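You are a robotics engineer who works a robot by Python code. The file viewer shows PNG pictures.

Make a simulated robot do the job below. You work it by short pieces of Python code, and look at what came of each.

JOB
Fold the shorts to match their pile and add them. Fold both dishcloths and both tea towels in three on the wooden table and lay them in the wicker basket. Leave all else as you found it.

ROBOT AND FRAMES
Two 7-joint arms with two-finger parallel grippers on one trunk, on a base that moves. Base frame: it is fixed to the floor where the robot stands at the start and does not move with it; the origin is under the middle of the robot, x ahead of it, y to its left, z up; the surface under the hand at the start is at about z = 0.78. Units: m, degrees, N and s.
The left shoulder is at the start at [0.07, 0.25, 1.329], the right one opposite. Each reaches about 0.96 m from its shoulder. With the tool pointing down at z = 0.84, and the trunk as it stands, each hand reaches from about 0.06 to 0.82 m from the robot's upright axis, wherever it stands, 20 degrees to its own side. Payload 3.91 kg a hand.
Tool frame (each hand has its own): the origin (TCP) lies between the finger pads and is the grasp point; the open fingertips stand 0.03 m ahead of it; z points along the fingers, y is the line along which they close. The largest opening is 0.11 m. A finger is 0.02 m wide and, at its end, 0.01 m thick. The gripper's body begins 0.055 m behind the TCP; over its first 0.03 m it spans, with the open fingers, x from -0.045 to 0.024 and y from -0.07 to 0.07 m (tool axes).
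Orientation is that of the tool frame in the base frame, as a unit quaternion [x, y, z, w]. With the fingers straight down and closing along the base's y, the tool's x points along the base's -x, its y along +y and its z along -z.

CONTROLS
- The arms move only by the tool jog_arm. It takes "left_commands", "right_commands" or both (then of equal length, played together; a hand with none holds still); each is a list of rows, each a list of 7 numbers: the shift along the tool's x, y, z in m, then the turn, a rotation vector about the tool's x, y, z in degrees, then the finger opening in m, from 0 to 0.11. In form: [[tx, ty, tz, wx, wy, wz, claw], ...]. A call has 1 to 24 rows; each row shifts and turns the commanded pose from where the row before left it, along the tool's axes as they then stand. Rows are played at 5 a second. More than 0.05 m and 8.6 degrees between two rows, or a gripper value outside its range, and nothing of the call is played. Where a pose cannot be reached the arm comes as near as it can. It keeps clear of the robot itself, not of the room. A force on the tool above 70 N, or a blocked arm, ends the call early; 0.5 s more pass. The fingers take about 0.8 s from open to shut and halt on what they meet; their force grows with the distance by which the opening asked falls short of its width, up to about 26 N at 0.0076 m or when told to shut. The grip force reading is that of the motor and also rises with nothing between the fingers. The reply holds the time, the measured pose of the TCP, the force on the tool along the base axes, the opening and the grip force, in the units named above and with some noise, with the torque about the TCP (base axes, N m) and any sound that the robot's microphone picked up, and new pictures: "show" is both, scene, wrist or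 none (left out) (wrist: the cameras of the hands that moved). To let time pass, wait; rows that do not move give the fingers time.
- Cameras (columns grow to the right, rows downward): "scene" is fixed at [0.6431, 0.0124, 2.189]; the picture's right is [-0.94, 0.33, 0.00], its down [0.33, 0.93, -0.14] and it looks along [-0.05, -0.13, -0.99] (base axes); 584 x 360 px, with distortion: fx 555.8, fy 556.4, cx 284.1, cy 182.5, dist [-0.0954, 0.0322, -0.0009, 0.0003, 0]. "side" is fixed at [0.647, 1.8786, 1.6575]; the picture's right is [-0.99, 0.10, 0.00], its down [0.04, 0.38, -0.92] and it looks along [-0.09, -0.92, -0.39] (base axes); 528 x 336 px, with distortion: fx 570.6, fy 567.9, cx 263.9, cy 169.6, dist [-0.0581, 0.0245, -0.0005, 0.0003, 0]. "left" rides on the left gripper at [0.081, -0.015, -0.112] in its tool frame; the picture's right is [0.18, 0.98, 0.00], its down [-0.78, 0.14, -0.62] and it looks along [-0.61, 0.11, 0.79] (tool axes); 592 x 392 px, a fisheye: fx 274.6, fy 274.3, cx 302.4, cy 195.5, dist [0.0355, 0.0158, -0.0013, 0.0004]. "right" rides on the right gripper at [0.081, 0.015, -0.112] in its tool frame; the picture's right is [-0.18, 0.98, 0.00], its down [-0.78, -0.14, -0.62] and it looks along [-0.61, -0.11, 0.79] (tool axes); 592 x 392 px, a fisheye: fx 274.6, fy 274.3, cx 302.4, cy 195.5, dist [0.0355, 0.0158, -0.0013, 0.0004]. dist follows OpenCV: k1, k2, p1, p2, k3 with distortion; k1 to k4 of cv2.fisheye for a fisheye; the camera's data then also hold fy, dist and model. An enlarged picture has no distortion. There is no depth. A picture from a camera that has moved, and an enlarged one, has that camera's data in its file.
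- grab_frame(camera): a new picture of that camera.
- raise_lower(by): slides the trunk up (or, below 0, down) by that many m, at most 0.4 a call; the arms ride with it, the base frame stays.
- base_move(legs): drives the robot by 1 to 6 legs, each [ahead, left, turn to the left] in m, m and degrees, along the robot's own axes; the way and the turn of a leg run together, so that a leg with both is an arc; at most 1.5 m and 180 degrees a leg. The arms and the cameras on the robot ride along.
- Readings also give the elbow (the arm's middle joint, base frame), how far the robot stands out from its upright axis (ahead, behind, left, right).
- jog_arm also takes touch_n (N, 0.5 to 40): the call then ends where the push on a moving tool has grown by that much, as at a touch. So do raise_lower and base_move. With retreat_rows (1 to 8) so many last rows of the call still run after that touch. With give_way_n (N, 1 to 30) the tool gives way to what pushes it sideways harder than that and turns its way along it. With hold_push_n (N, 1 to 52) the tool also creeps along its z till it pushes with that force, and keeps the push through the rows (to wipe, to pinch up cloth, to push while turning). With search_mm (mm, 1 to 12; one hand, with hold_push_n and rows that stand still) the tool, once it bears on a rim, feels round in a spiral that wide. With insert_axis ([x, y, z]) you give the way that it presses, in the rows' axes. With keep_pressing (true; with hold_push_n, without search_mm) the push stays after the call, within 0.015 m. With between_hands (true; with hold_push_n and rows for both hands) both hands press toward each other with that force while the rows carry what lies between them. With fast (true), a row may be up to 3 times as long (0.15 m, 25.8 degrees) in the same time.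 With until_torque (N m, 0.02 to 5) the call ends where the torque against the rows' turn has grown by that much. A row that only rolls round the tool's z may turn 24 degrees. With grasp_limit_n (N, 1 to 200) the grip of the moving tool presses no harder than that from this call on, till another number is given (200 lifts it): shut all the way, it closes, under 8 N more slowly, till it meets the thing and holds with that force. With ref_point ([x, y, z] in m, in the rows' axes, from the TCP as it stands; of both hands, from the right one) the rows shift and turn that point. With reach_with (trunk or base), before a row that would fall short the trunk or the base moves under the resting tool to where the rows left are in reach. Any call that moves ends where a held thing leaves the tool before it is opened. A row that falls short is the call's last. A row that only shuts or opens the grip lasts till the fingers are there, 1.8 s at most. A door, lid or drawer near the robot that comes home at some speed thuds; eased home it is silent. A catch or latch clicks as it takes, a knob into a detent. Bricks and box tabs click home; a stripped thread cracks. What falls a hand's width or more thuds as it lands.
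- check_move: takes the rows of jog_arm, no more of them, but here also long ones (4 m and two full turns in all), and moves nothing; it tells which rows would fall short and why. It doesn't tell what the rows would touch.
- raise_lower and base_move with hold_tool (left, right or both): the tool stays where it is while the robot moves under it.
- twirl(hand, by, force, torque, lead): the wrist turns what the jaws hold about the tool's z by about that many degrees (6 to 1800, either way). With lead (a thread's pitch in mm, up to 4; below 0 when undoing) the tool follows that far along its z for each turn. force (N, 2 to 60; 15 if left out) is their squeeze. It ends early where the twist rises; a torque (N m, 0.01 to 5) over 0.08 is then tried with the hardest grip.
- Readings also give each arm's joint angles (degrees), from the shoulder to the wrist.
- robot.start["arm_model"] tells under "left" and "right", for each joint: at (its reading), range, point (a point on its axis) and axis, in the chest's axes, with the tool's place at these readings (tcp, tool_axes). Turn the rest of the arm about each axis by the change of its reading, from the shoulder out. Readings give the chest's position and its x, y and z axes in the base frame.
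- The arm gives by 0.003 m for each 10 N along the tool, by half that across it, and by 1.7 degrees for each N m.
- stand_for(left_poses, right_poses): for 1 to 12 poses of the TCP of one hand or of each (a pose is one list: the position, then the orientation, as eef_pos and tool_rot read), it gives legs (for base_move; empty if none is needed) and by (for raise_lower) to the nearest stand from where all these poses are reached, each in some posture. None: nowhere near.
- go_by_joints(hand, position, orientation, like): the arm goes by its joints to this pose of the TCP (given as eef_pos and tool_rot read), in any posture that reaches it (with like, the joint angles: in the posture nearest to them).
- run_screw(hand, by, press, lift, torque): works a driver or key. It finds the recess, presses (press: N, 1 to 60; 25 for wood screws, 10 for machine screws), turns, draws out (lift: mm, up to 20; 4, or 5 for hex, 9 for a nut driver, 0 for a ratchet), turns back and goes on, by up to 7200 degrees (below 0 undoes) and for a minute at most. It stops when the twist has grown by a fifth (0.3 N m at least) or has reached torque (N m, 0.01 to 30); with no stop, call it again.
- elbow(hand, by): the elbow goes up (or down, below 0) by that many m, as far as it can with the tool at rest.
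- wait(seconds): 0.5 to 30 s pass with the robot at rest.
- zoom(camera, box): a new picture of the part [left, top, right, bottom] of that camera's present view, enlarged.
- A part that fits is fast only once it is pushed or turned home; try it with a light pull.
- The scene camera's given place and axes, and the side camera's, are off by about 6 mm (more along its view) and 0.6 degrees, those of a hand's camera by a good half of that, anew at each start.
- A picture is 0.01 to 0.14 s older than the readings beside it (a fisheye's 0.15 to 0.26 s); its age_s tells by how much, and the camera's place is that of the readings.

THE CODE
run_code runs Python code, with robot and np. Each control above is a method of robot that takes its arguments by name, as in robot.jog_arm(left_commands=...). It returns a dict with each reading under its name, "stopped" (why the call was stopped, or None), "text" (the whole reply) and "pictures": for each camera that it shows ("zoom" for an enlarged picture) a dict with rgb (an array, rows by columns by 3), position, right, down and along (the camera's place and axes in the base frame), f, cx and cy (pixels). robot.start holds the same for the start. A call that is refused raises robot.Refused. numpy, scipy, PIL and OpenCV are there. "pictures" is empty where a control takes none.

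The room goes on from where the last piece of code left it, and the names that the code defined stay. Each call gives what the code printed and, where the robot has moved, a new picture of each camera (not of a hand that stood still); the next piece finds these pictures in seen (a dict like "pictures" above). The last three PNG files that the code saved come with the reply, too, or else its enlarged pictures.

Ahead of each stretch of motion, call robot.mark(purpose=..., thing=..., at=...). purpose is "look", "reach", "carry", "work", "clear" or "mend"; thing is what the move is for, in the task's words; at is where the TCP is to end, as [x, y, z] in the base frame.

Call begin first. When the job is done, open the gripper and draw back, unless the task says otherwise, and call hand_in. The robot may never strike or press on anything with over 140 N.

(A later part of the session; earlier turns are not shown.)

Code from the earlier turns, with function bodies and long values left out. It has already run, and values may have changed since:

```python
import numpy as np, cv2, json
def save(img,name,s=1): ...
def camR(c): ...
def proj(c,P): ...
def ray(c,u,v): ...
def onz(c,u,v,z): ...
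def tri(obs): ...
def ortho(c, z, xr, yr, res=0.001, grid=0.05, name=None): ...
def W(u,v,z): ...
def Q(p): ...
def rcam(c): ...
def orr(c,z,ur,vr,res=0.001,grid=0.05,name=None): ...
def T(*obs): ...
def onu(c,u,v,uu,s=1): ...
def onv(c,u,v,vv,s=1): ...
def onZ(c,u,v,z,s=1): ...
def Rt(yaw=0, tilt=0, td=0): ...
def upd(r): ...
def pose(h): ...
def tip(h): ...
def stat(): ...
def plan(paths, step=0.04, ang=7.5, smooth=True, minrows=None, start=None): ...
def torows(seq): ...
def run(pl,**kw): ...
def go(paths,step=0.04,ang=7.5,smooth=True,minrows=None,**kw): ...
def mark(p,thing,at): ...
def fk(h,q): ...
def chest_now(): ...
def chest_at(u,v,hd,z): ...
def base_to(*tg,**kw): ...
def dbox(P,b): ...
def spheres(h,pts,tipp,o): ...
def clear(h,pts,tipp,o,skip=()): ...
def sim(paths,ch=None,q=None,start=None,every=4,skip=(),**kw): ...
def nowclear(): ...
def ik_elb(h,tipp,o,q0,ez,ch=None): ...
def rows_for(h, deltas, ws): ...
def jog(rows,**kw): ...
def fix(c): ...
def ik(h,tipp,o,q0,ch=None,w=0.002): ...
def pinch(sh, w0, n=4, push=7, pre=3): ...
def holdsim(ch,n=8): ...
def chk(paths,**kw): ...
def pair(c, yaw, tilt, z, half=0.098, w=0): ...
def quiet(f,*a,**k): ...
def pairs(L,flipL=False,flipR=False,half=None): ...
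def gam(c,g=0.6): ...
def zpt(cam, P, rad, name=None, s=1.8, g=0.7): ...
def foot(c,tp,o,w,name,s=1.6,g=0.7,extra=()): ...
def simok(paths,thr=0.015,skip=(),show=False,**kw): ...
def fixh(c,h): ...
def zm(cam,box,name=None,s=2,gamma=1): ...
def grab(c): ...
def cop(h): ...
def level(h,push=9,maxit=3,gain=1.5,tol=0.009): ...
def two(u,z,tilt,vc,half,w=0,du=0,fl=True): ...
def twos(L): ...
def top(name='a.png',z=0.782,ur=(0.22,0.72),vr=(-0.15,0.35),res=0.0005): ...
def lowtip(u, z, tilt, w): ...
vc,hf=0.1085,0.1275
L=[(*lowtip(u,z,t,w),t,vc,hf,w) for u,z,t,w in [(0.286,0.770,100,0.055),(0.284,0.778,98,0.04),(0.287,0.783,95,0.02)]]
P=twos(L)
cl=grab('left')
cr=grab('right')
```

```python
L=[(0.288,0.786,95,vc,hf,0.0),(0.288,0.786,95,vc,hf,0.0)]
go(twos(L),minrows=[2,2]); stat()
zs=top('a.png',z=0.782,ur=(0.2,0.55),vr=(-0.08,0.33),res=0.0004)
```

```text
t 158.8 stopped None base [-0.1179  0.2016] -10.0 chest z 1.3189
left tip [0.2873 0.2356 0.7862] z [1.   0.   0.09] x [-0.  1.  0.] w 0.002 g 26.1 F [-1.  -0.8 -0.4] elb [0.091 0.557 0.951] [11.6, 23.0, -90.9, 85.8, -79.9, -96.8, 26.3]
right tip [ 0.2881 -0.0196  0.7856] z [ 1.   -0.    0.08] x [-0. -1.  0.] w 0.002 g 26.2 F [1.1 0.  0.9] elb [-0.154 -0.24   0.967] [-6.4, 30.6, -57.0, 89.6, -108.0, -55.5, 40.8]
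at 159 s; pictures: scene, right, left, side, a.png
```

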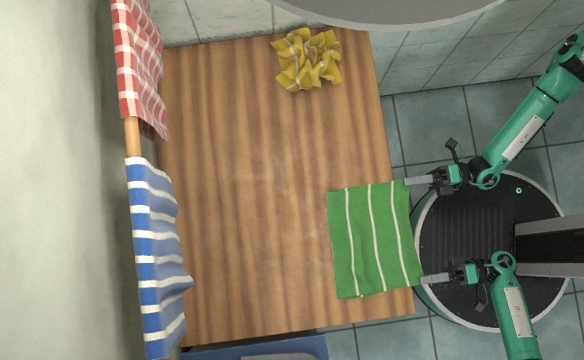

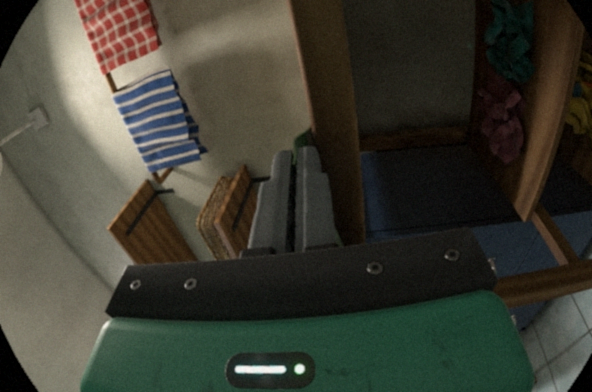

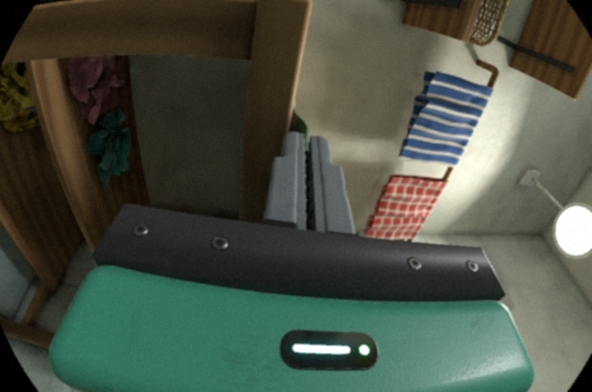

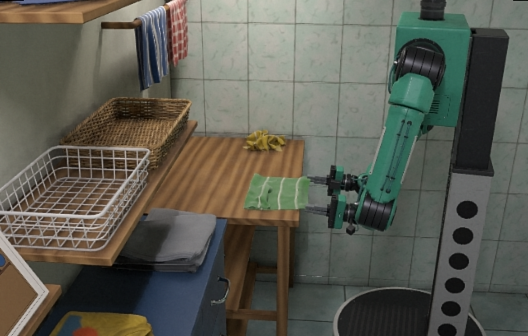

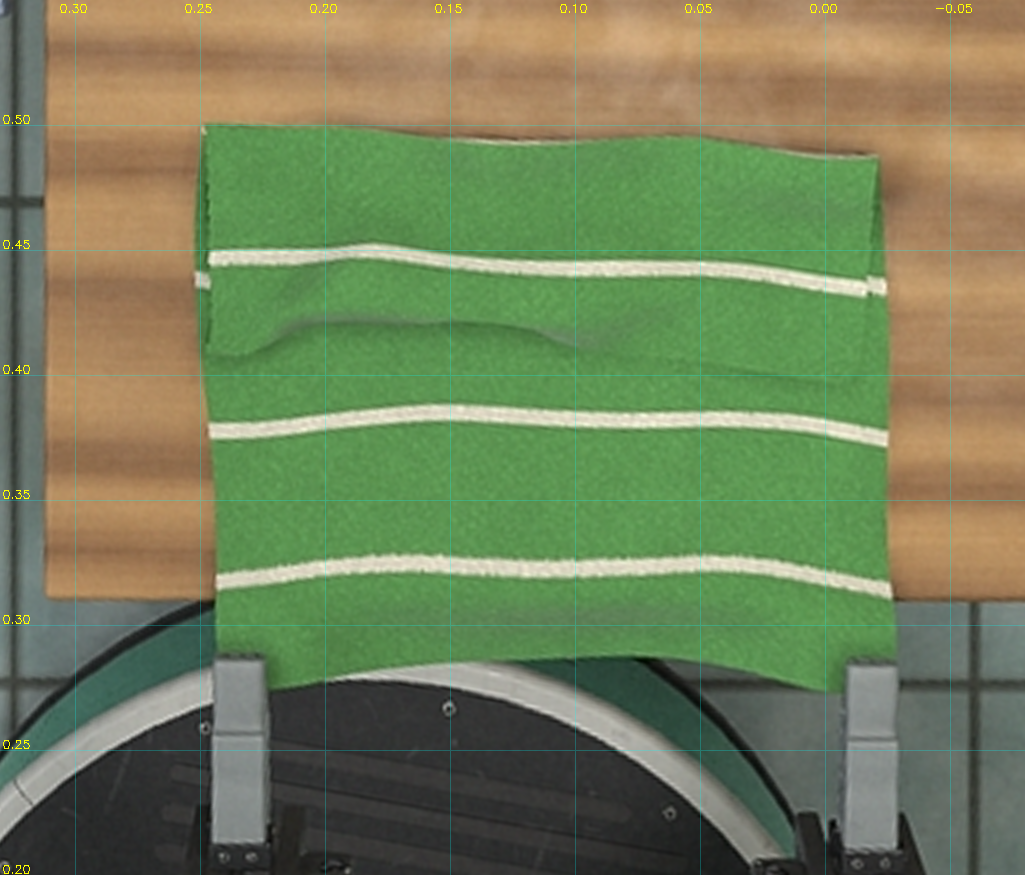

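```python
hf=0.1285
Lp=[(0.24,0.790,88,vc,hf,0),(0.187,0.795,80,vc,hf,0)]
Lf=[(0.207,0.828,68,vc,hf,0),(0.245,0.857,50,vc,hf,0),(0.29,0.864,30,vc,hf,0),(0.33,0.848,8,vc,hf,0),(0.352,0.818,-10,vc,hf,0),(0.358,0.797,-18,vc,hf,0)]
simok(twos(Lp+Lf),show=True,skip=('table',),step=0.02)
if simok(twos(Lp),skip=('table',),step=0.015):
    mark('work','green dishcloth',(0.157,0.237,0.80)); go(twos(Lp),step=0.015); stat()
zs=top('a.png',z=0.782,ur=(0.12,0.47),vr=(-0.08,0.33),res=0.0004)
cs=zpt('side',(0.29,0.22,0.79),0.13,'b.png',s=1.8,g=0.7)
```

```text
l 0 [0.29 0.24 0.79] e0.000 elb [0.09 0.56 0.95] [ 12  23 -91  86 -80 -96  26] (0.32, 'handles', 'body')
l 3 [0.24 0.24 0.79] e0.000 elb [0.06 0.57 0.95] [  8  25 -91  93 -77 -97  22] (0.37, 'handles', 'body')
l 6 [0.19 0.24 0.8 ] e0.000 elb [0.03 0.58 0.95] [  3  25 -91 100 -75 -97  17] (0.424, 'handles', 'body')
l 9 [0.22 0.24 0.84] e0.000 elb [0.06 0.61 0.96] [  5  30 -85 119 -54 -95   3] (0.403, 'cab', 'body')
l 12 [0.26 0.24 0.86] e0.000 elb [0.09 0.6  0.97] [ 10  30 -73 128 -25 -97  -9] (0.352, 'cab', 'body')
l 15 [0.3  0.24 0.86] e0.000 elb [0.13 0.59 0.98] [  17   28  -59  124    8 -100  -18] (0.286, 'cab', 'body')
l 18 [0.34 0.24 0.84] e0.000 elb [0.17 0.56 0.98] [  22   25  -50  111   32 -104  -25] (0.212, 'cab', 'body')
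l 21 [0.36 0.24 0.81] e0.000 elb [0.2  0.54 0.99] [  27   22  -48   95   47 -105  -31] (0.151, 'cab', 'body')
l 22 [0.36 0.24 0.8 ] e0.000 elb [0.2  0.53 0.99] [  28   21  -49   90   50 -105  -33] (0.137, 'cab', 'body')
left worst (0.137, 'cab', 'body', 22)
r 0 [ 0.29 -0.02  0.79] e0.000 elb [-0.15 -0.24  0.97] [  -6   30  -57   89 -108  -55   41] (0.16, 'swall', 'elbow')
r 3 [ 0.24 -0.02  0.79] e0.000 elb [-0.19 -0.26  0.99] [ -13   34  -56   98 -102  -53   34] (0.143, 'swall', 'elbow')
r 6 [ 0.19 -0.02  0.8 ] e0.000 elb [-0.23 -0.27  1.01] [-20  38 -55 107 -94 -51  25] (0.126, 'swall', 'elbow')
r 9 [ 0.22 -0.02  0.84] e0.000 elb [-0.2  -0.31  1.02] [-13  43 -55 124 -50 -53 -10] (0.093, 'swall', 'elbow')
r 12 [ 0.26 -0.02  0.86] e0.000 elb [-0.12 -0.31  1.01] [  2  42 -55 130 -12 -69 -30] (0.084, 'swall', 'elbow')
r 15 [ 0.3  -0.02  0.86] e0.000 elb [-0.02 -0.29  1.  ] [ 17  35 -51 122  19 -87 -41] (0.107, 'swall', 'elbow')
r 18 [ 0.34 -0.02  0.84] e0.000 elb [ 0.05 -0.25  1.  ] [  27   27  -49  105   37 -100  -49] (0.145, 'swall', 'elbow')
r 21 [ 0.36 -0.02  0.81] e0.000 elb [ 0.1  -0.22  1.01] [  34   21  -51   87   47 -105  -53] (0.176, 'swall', 'elbow')
r 22 [ 0.36 -0.02  0.8 ] e0.000 elb [ 0.11 -0.21  1.01] [  35   20  -52   82   49 -106  -55] (0.184, 'swall', 'elbow')
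right worst (0.083, 'swall', 'elbow', 11)

left worst (0.32, 'handles', 'body', 0) | right worst (0.126, 'swall', 'elbow', 8)
t 161.0 stopped None base [-0.1179  0.2016] -10.0 chest z 1.3187
left tip [0.1875 0.2371 0.7954] z [ 0.98 -0.   -0.18] x [ 0.  1. -0.] w 0.002 g 25.8 F [-1.1 -0.8 -0.3] elb [0.042 0.583 0.95 ] [3.6, 25.6, -92.8, 100.6, -74.6, -98.4, 17.2]
right tip [ 0.1874 -0.0195  0.7953] z [ 0.99  0.   -0.17] x [ 0. -1.  0.] w 0.002 g 25.6 F [ 1.4 -0.6  0.4] elb [-0.234 -0.272  1.011] [-20.3, 38.3, -54.5, 106.8, -95.0, -51.2, 25.3]
at 161 s; pictures: scene, right, left, side, a.png, b.png
```

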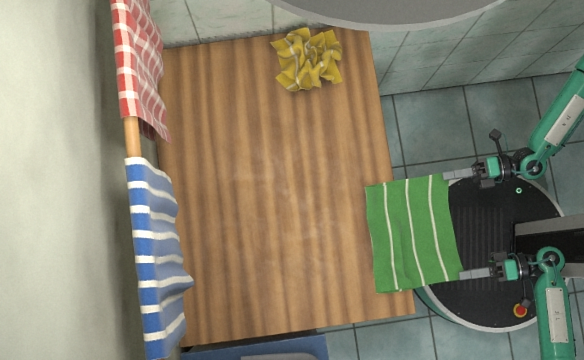

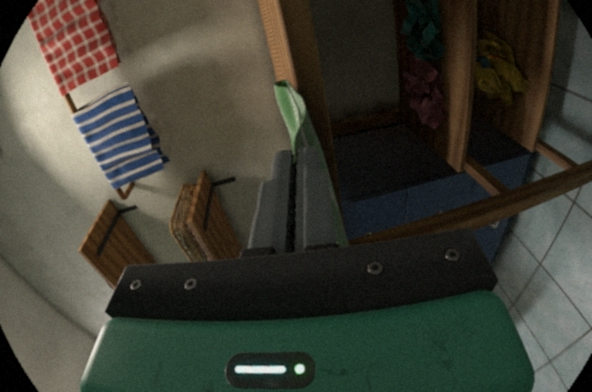

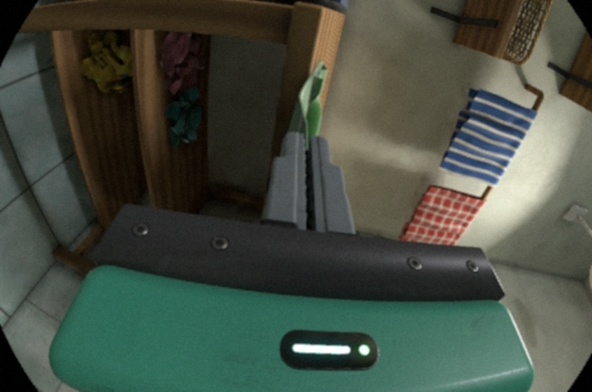

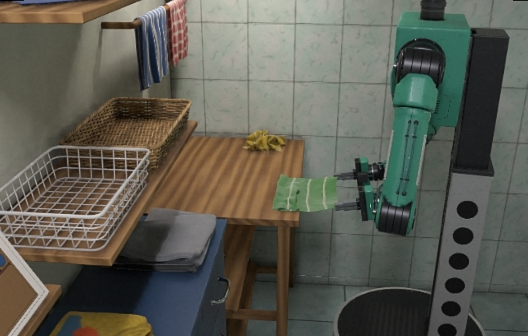

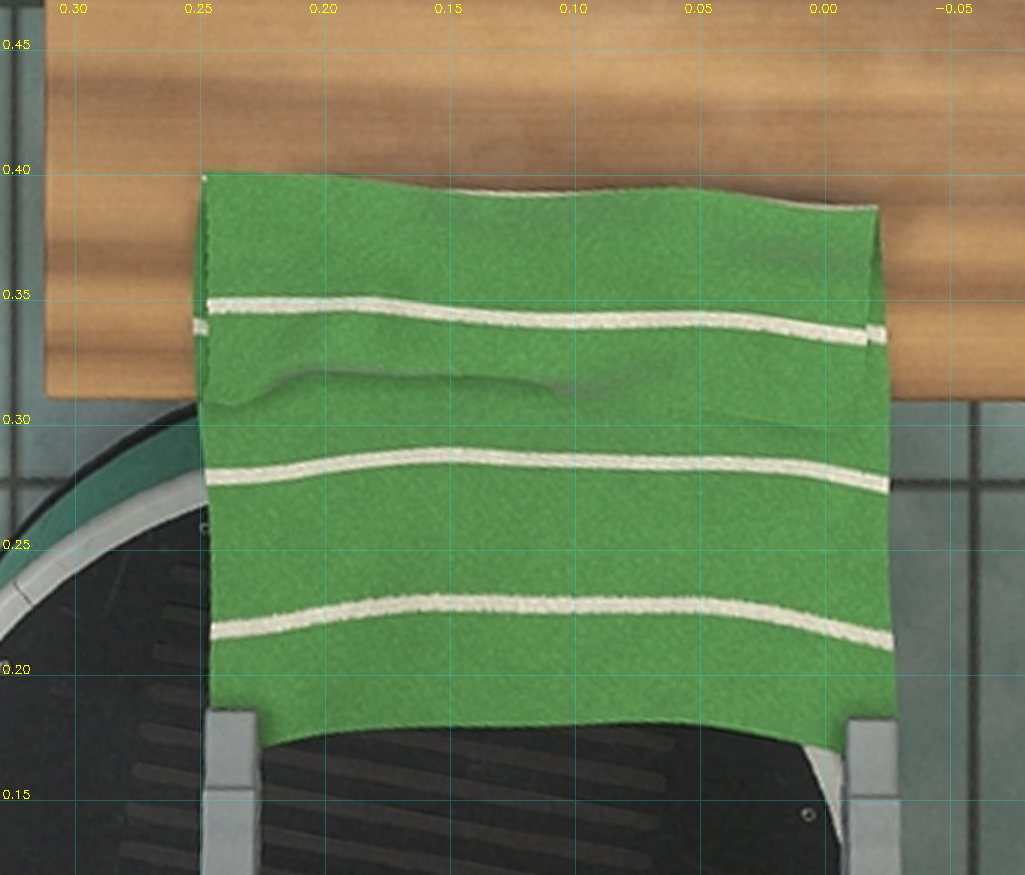

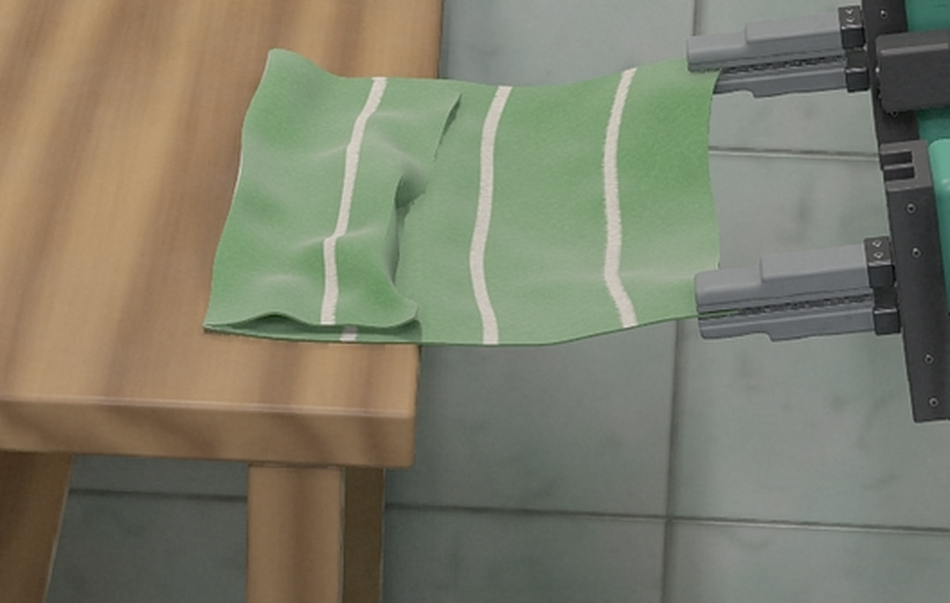

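```python
Lf=[(0.207,0.828,68,vc,hf,0,0),(0.245,0.857,50,vc+0.001,hf,0,0.001),(0.29,0.864,30,vc+0.002,hf,0,0.003),(0.33,0.848,8,vc+0.003,hf,0,0.004),(0.354,0.815,-10,vc+0.004,hf,0,0.005)]
if simok(twos(Lf),skip=('table',),step=0.02):
    mark('work','green dishcloth',(0.364,0.24,0.845)); go(twos(Lf),step=0.02); stat()
zs=top('a.png',z=0.782,ur=(0.17,0.52),vr=(-0.08,0.33),res=0.0004)
cs=zpt('side',(0.33,0.22,0.79),0.11,'b.png',s=1.8,g=0.7)
```

```text
left worst (0.159, 'cab', 'body', 14) | right worst (0.085, 'swall', 'elbow', 5)
t 164.3 stopped None base [-0.1179  0.2016] -10.0 chest z 1.3188
left tip [0.3583 0.241  0.8147] z [-0.17 -0.01 -0.99] x [ 0.    1.   -0.01] w 0.002 g 26.1 F [-0.4  0.2  0.3] elb [0.185 0.546 0.986] [25.0, 23.1, -46.8, 99.8, 42.7, -104.7, -30.8]
right tip [ 0.3492 -0.0163  0.8157] z [-0.18 -0.   -0.98] x [-0. -1.  0.] w 0.002 g 26.1 F [-0.9  0.1 -0.5] elb [ 0.073 -0.213  0.989] [27.9, 20.0, -45.2, 93.5, 39.3, -107.7, -54.3]
at 164 s; pictures: scene, right, left, side, a.png, b.png
```

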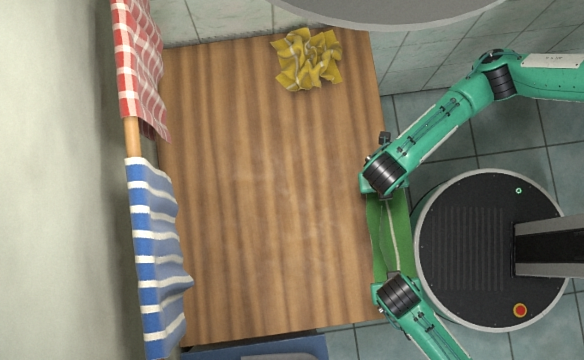

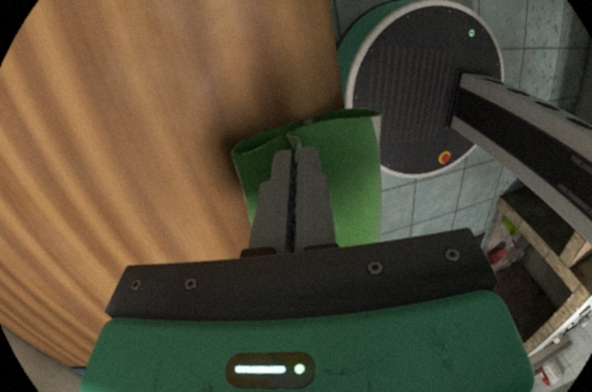

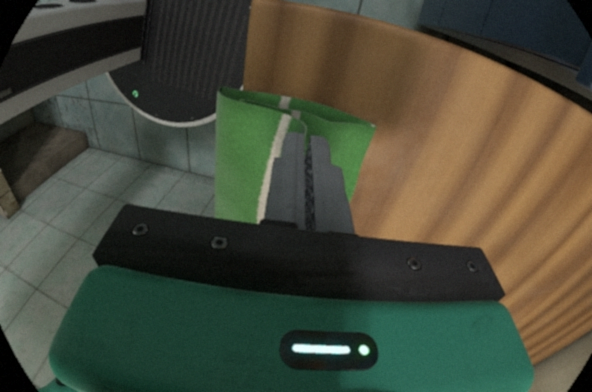

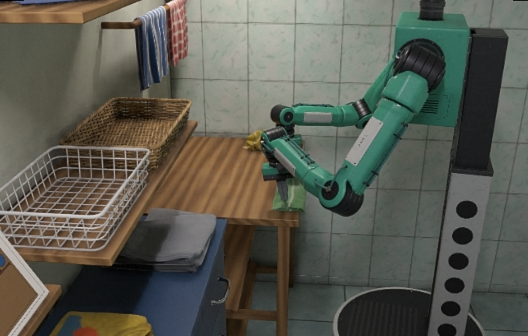

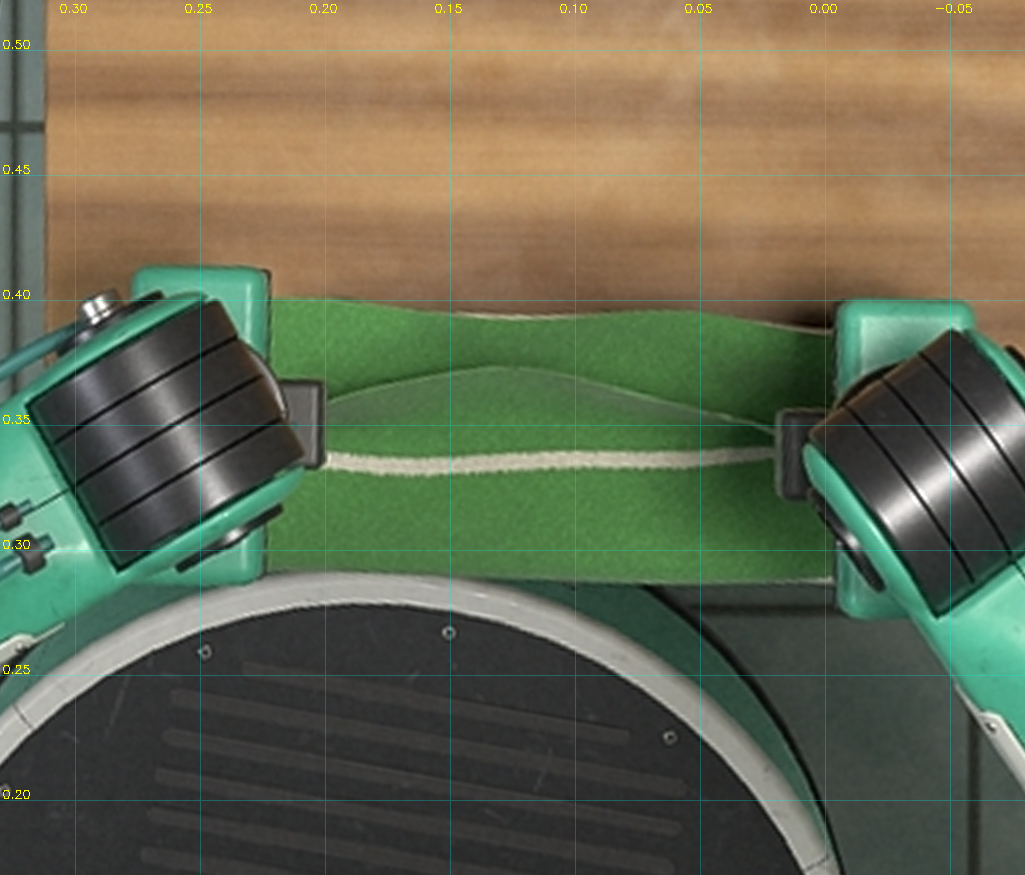

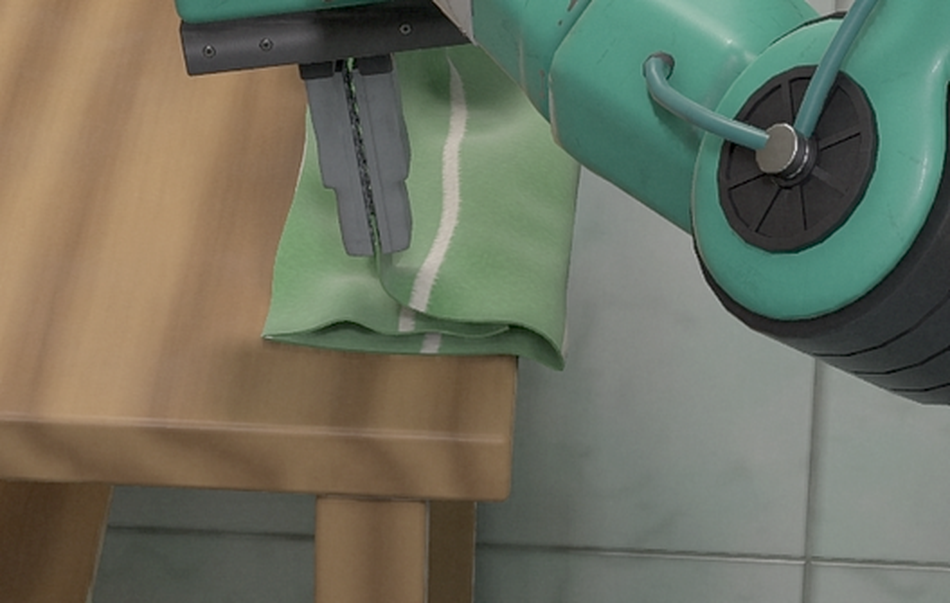

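```python
v2=vc+0.004
Lf=[(0.364,0.799,-18,v2,hf,0,0.005),(0.366,0.800,-18,v2,hf,0.018,0.005),(0.392,0.806,-14,v2,hf,0.025,0.005),(0.402,0.83,-5,v2,hf,0.03,0.004)]
if simok(twos(Lf),skip=('table',),step=0.012):
    mark('work','green dishcloth',(0.378,0.24,0.828)); go(twos(Lf[:2]),step=0.010,minrows=[2,2])
    mark('clear','green dishcloth',(0.408,0.24,0.86)); go(twos(Lf[2:]),step=0.012); stat()
cs=zpt('side',(0.35,0.2,0.79),0.11,'a.png',s=1.8,g=0.7)
cl=grab('left'); cr=grab('right')
save(255*(cl['rgb']/255.)**0.7,'b.png',1.8); save(255*(cr['rgb']/255.)**0.7,'c.png',1.8)
```

```text
left worst (0.126, 'cab', 'body', 5) | right worst (0.166, 'swall', 'elbow', 9)
t 167.4 stopped None base [-0.1179  0.2016] -10.0 chest z 1.3193
left tip [0.4054 0.2409 0.8304] z [-0.09 -0.01 -1.  ] x [-0.  1. -0.] w 0.0283 g 0.0 F [ 0.   0.5 -0.1] elb [0.219 0.549 1.009] [31.1, 24.5, -49.7, 96.8, 43.9, -101.3, -30.7]
right tip [ 0.3972 -0.0164  0.83  ] z [-0.08 -0.   -1.  ] x [-0. -1.  0.] w 0.0297 g 0.2 F [-0.5 -0.6 -0.3] elb [ 0.111 -0.23   1.021] [35.9, 21.7, -51.9, 89.9, 43.3, -100.9, -51.9]
at 167 s; pictures: scene, right, left, side, a.png, b.png, c.png
```

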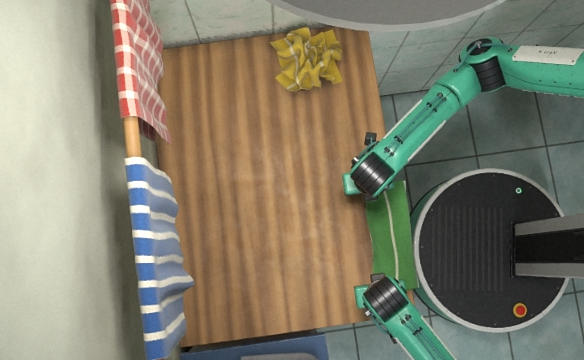

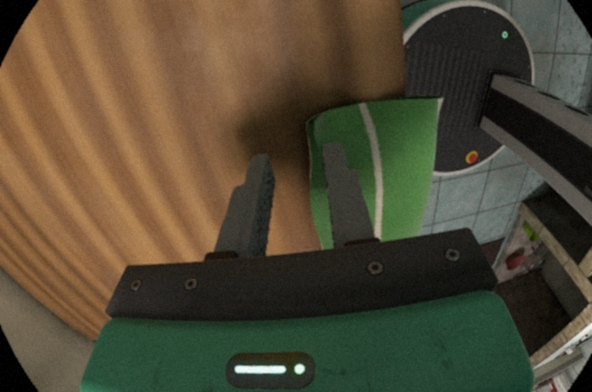

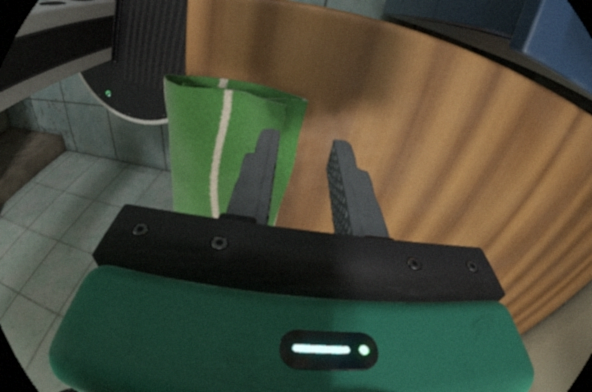

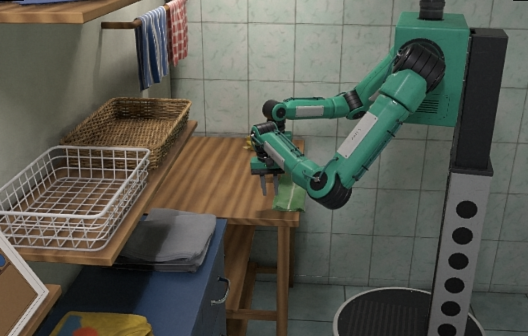

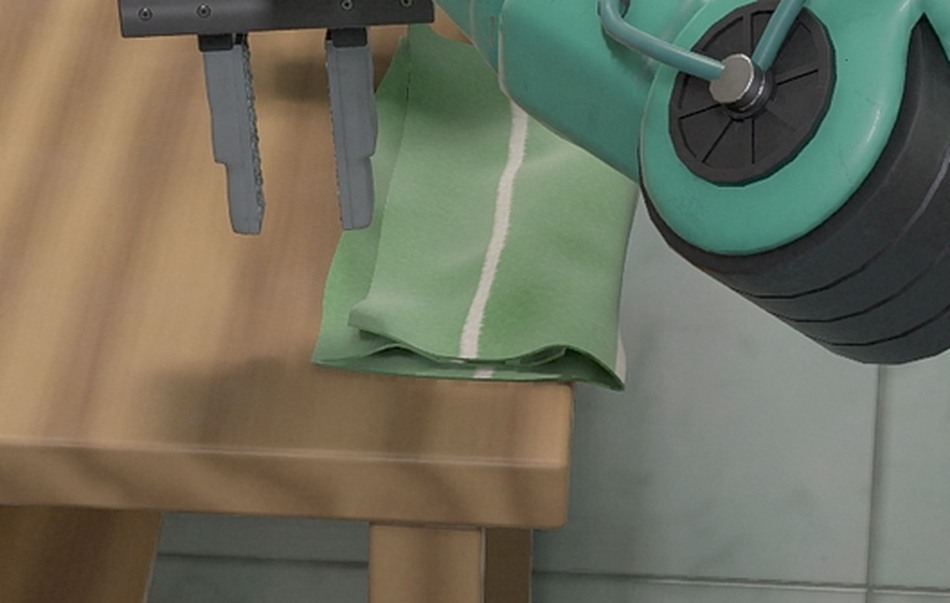

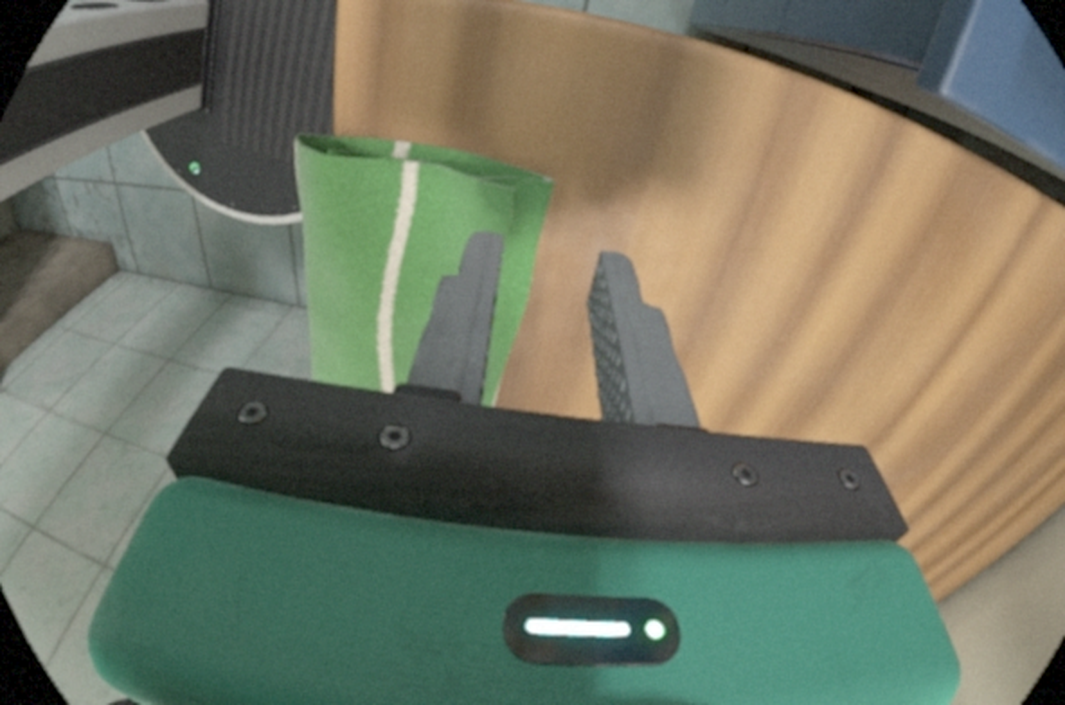

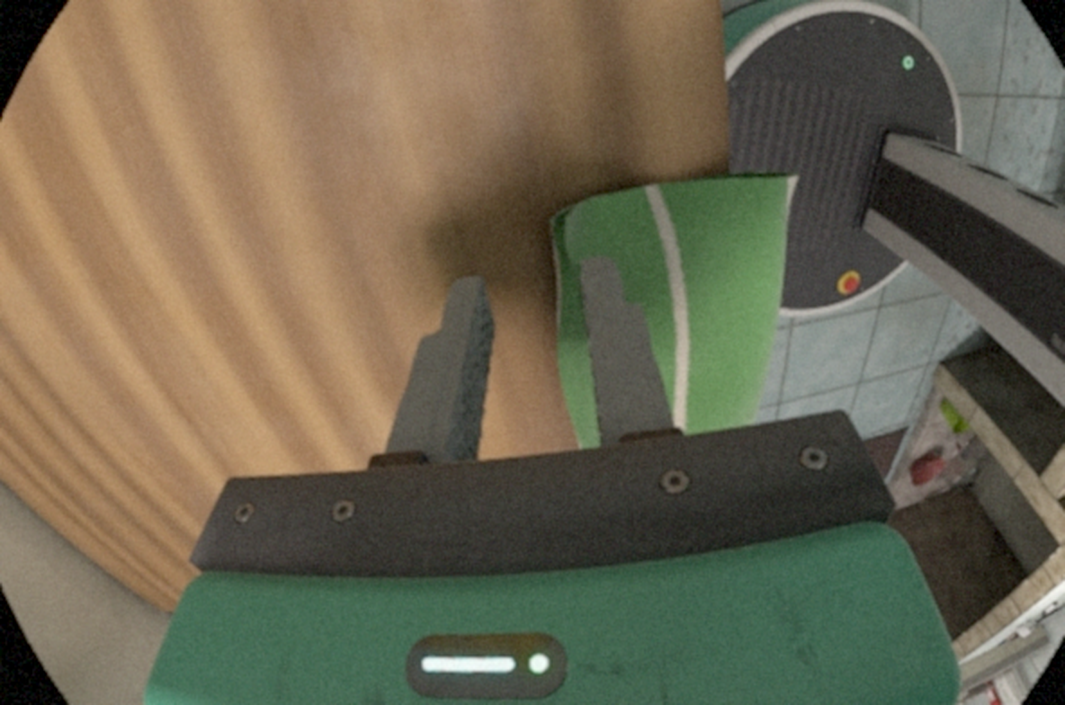

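```python
vc,hf=0.1115,0.122
L=[(0.35,0.838,30,vc,hf,0.04,0.003),(0.275,0.822,68,vc,hf,0.045,0.002),(0.264,0.783,88,vc,hf,0.045,0.002)]
if simok(twos(L),skip=('table',)):
    mark('reach','green dishcloth',(0.236,0.234,0.784)); go(twos(L)); stat()
zs=top('a.png',z=0.782,ur=(0.17,0.52),vr=(-0.08,0.33),res=0.0004)
cs=zpt('side',(0.32,0.22,0.78),0.09,'b.png',s=1.8,g=0.7)
cl=grab('left'); cr=grab('right'); save(255*(cr['rgb']/255.)**0.7,'c.png',1.8)
```

```text
left worst (0.156, 'cab', 'body', 0) | right worst (0.098, 'swall', 'elbow', 8)
t 170.7 stopped None base [-0.1179  0.2016] -10.0 chest z 1.3195
left tip [0.2664 0.2336 0.7823] z [ 1.   -0.   -0.03] x [ 0.  1. -0.] w 0.044 g 0.0 F [-1.2 -0.6 -0.3] elb [0.072 0.568 0.95 ] [8.5, 24.0, -88.9, 90.9, -76.9, -94.0, 22.9]
right tip [ 0.2623 -0.01    0.7825] z [ 1.   -0.   -0.04] x [-0. -1. -0.] w 0.0456 g 0.0 F [0.6 0.2 0.4] elb [-0.169 -0.252  0.977] [-8.5, 33.0, -59.0, 95.6, -99.3, -53.8, 32.8]
at 171 s; pictures: scene, right, left, side, a.png, b.png, c.png
```

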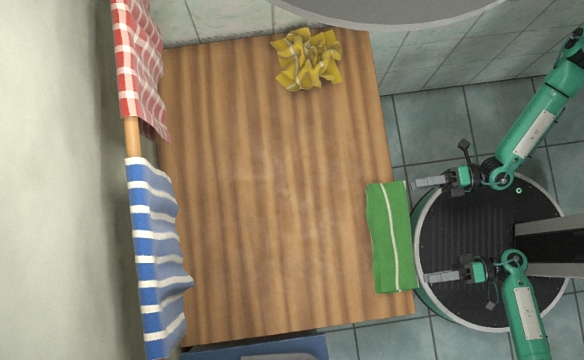

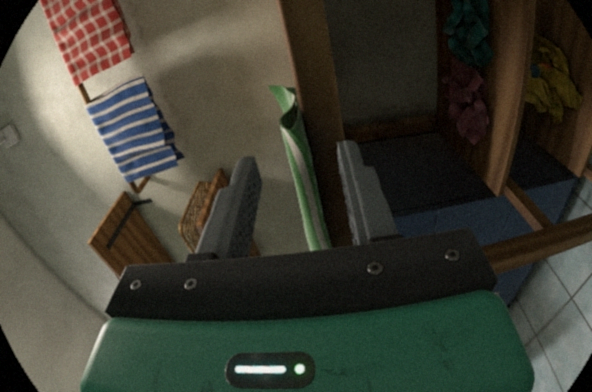

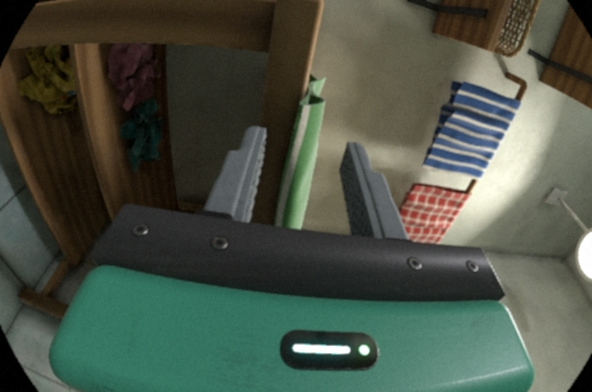

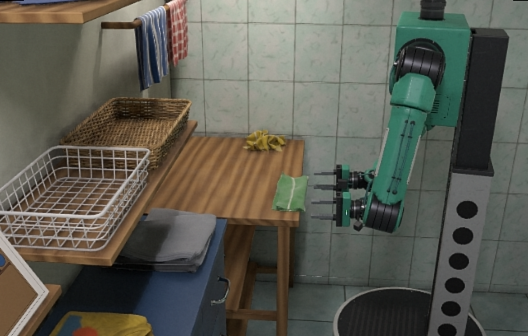

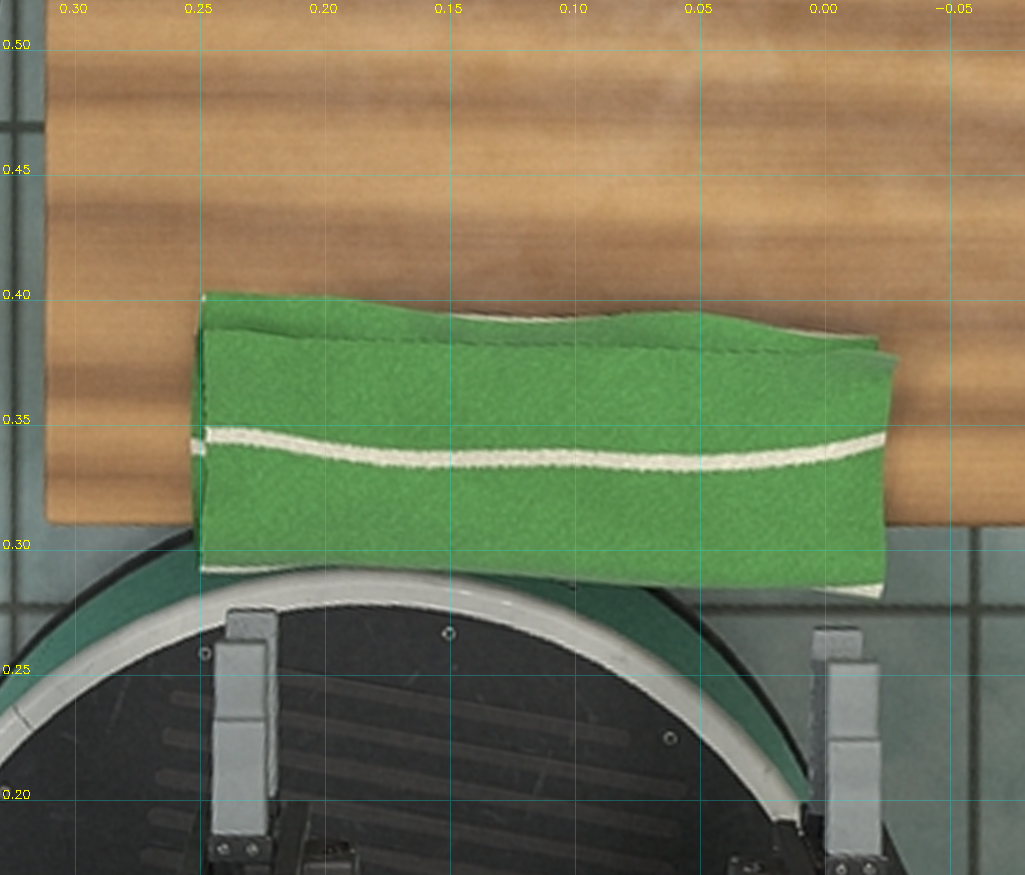

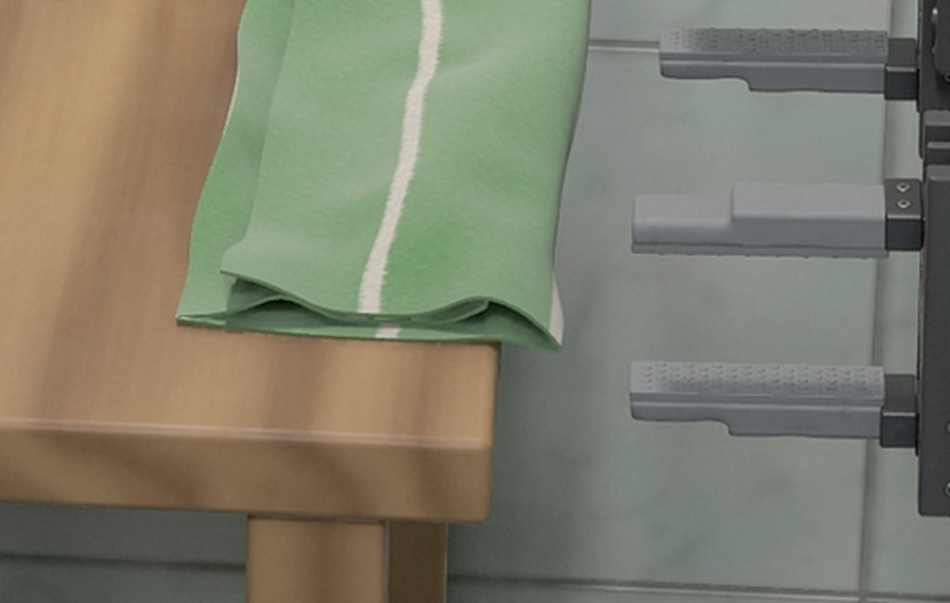

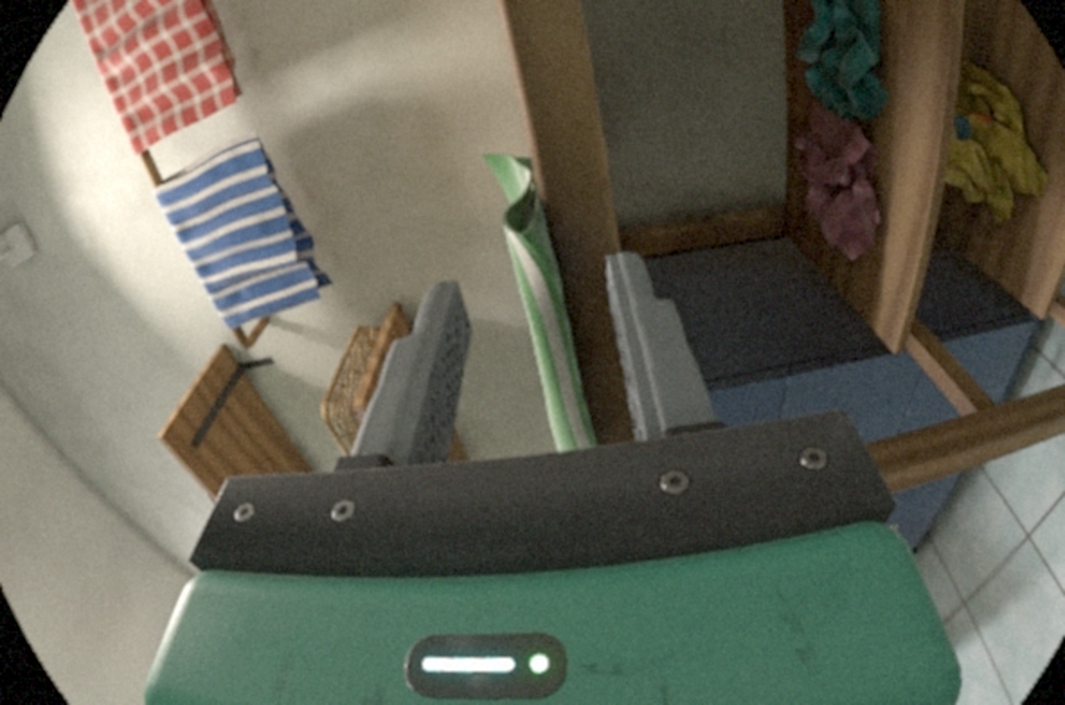

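```python
L=[(*lowtip(u,z,t,w),t,vc,hf,w,du) for u,z,t,w,du in [(0.298,0.763,88,0.045,0.001),(0.2985,0.792,86,0.04,0.001),(0.326,0.794,84,0.035,0.003)]]
mark('reach','green dishcloth',(0.30,0.234,0.812)); go(twos(L),step=[0.018,0.010,0.010],smooth=True); stat()
cs=zpt('side',(0.33,0.22,0.79),0.09,'b.png',s=1.8,g=0.7)
zs=top('a.png',z=0.79,ur=(0.17,0.52),vr=(-0.08,0.33),res=0.0004)
cr=grab('right'); save(255*(cr['rgb']/255.)**0.7,'c.png',1.8)
```

```text
t 172.8 stopped None base [-0.1179  0.2016] -10.0 chest z 1.3193
left tip [0.3317 0.2338 0.8115] z [ 0.99  0.   -0.1 ] x [-0.  1.  0.] w 0.0349 g 0.1 F [-1.6 -0.8 -0.4] elb [0.105 0.581 0.964] [13.2, 27.1, -84.6, 97.6, -68.1, -88.1, 17.2]
right tip [ 0.3245 -0.0102  0.8129] z [ 0.99 -0.   -0.1 ] x [-0. -1. -0.] w 0.0367 g 0.1 F [1.2 0.5 0.4] elb [-0.146 -0.248  0.97 ] [-5.1, 31.5, -53.9, 100.4, -85.8, -45.2, 20.0]
at 173 s; pictures: scene, right, left, side, b.png, a.png, c.png
```

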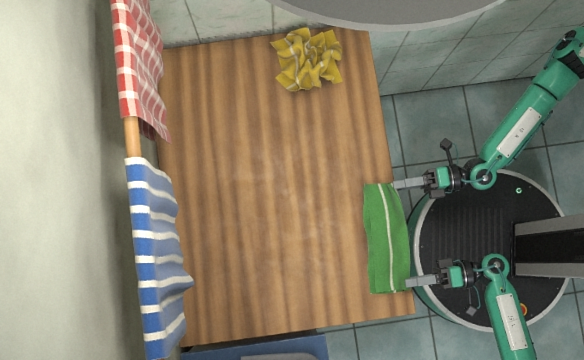

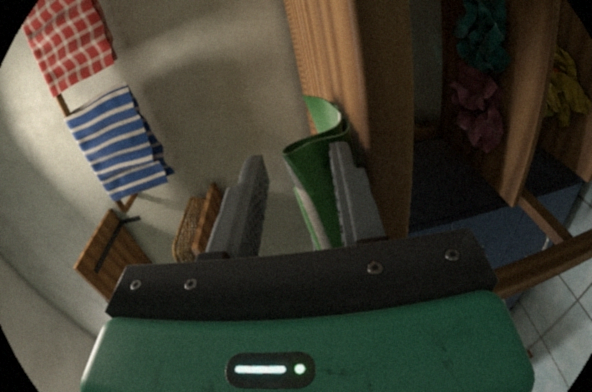

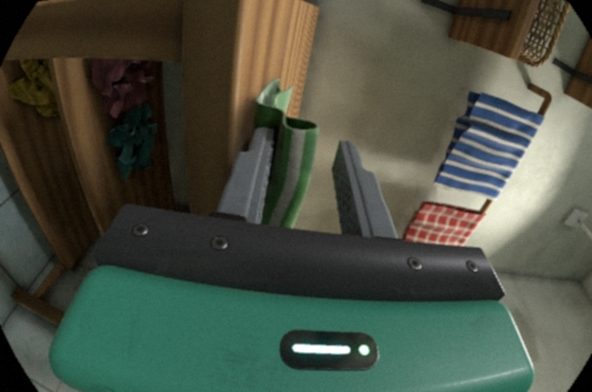

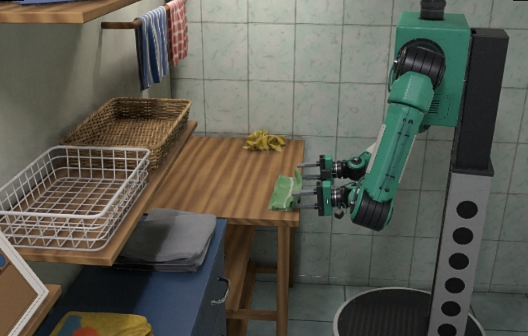

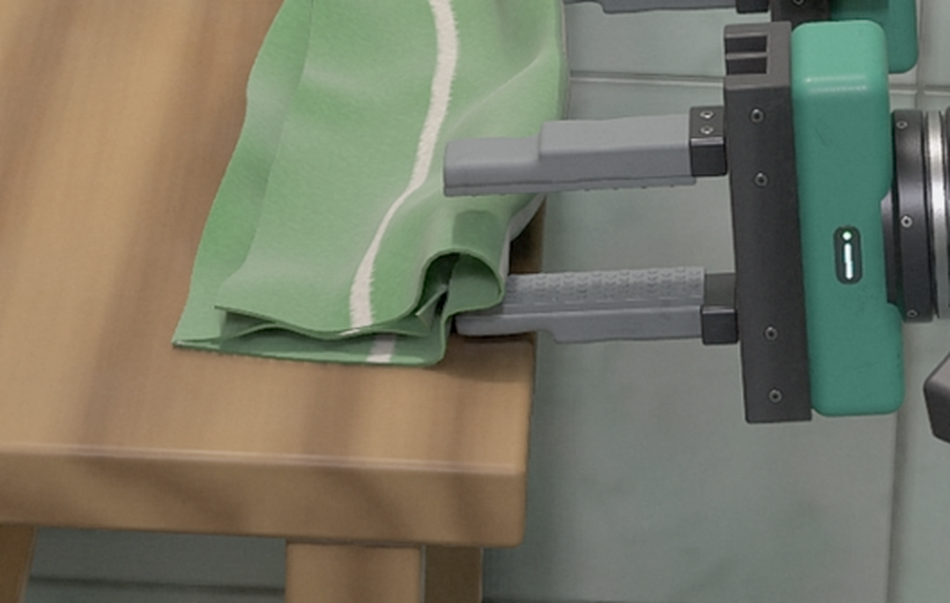

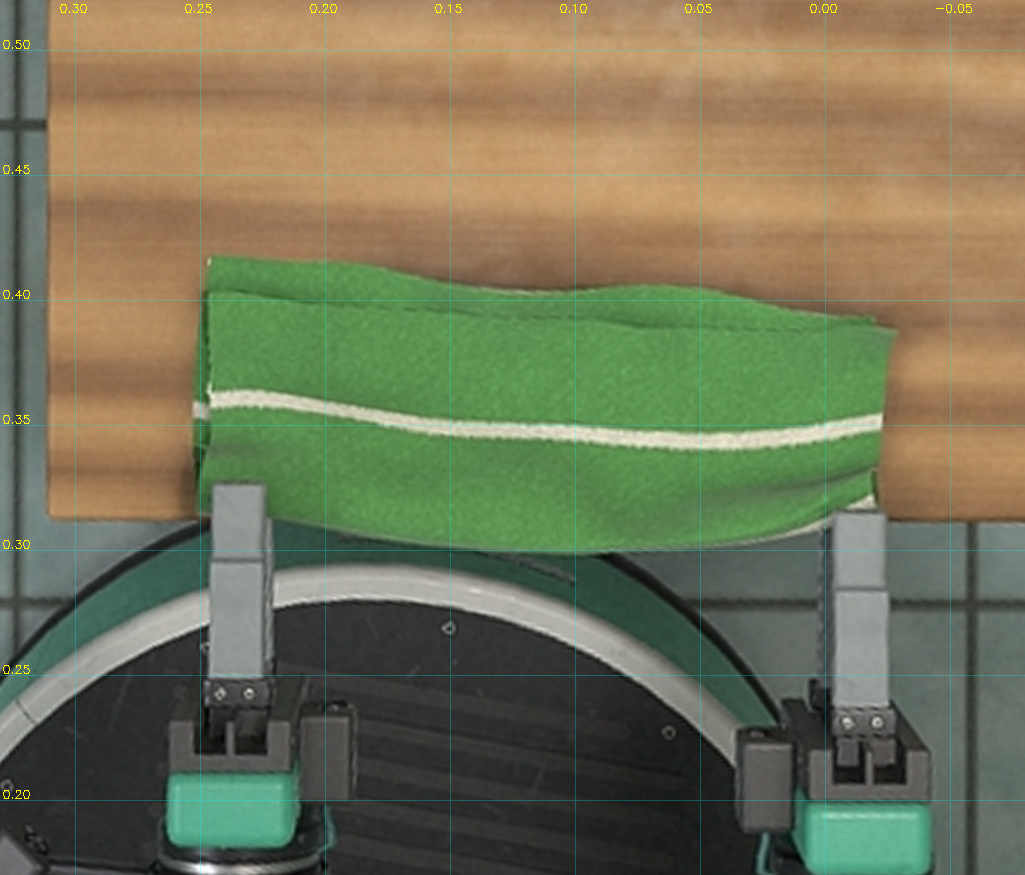

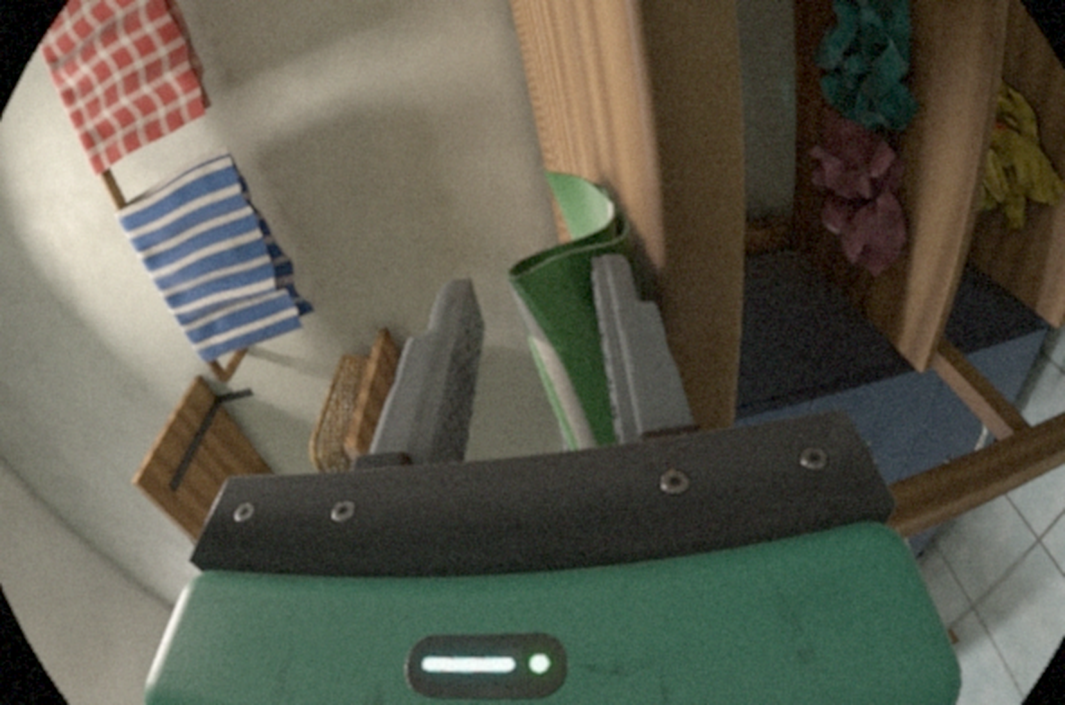

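```python
P={'left':[((0.316,0.2338,0.8105),Rt(-90,84),0.035)],'right':[((0.310,-0.0102,0.8095),Rt(90,84),0.035)]}
mark('mend','green dishcloth',(0.286,0.234,0.813)); go(P,step=0.005); stat()
cs=zpt('side',(0.33,0.22,0.79),0.09,'b.png',s=1.8,g=0.7)
zs=top('a.png',z=0.79,ur=(0.17,0.52),vr=(-0.08,0.33),res=0.0004)
cr=grab('right'); save(255*(cr['rgb']/255.)**0.7,'c.png',1.8)
```

```text
t 174.2 stopped None base [-0.1179  0.2016] -10.0 chest z 1.3193
left tip [0.3153 0.2338 0.811 ] z [ 0.99 -0.   -0.1 ] x [0. 1. 0.] w 0.035 g 0.0 F [-1.1 -0.7 -0.6] elb [0.097 0.582 0.962] [11.9, 27.0, -85.2, 98.3, -69.4, -89.2, 17.1]
right tip [ 0.3101 -0.0105  0.8082] z [ 0.99  0.   -0.11] x [ 0. -1.  0.] w 0.0367 g 0.0 F [1.4 0.4 0.3] elb [-0.154 -0.252  0.974] [-6.4, 32.4, -54.4, 100.8, -87.2, -45.8, 20.8]
at 174 s; pictures: scene, right, left, side, b.png, a.png, c.png
```

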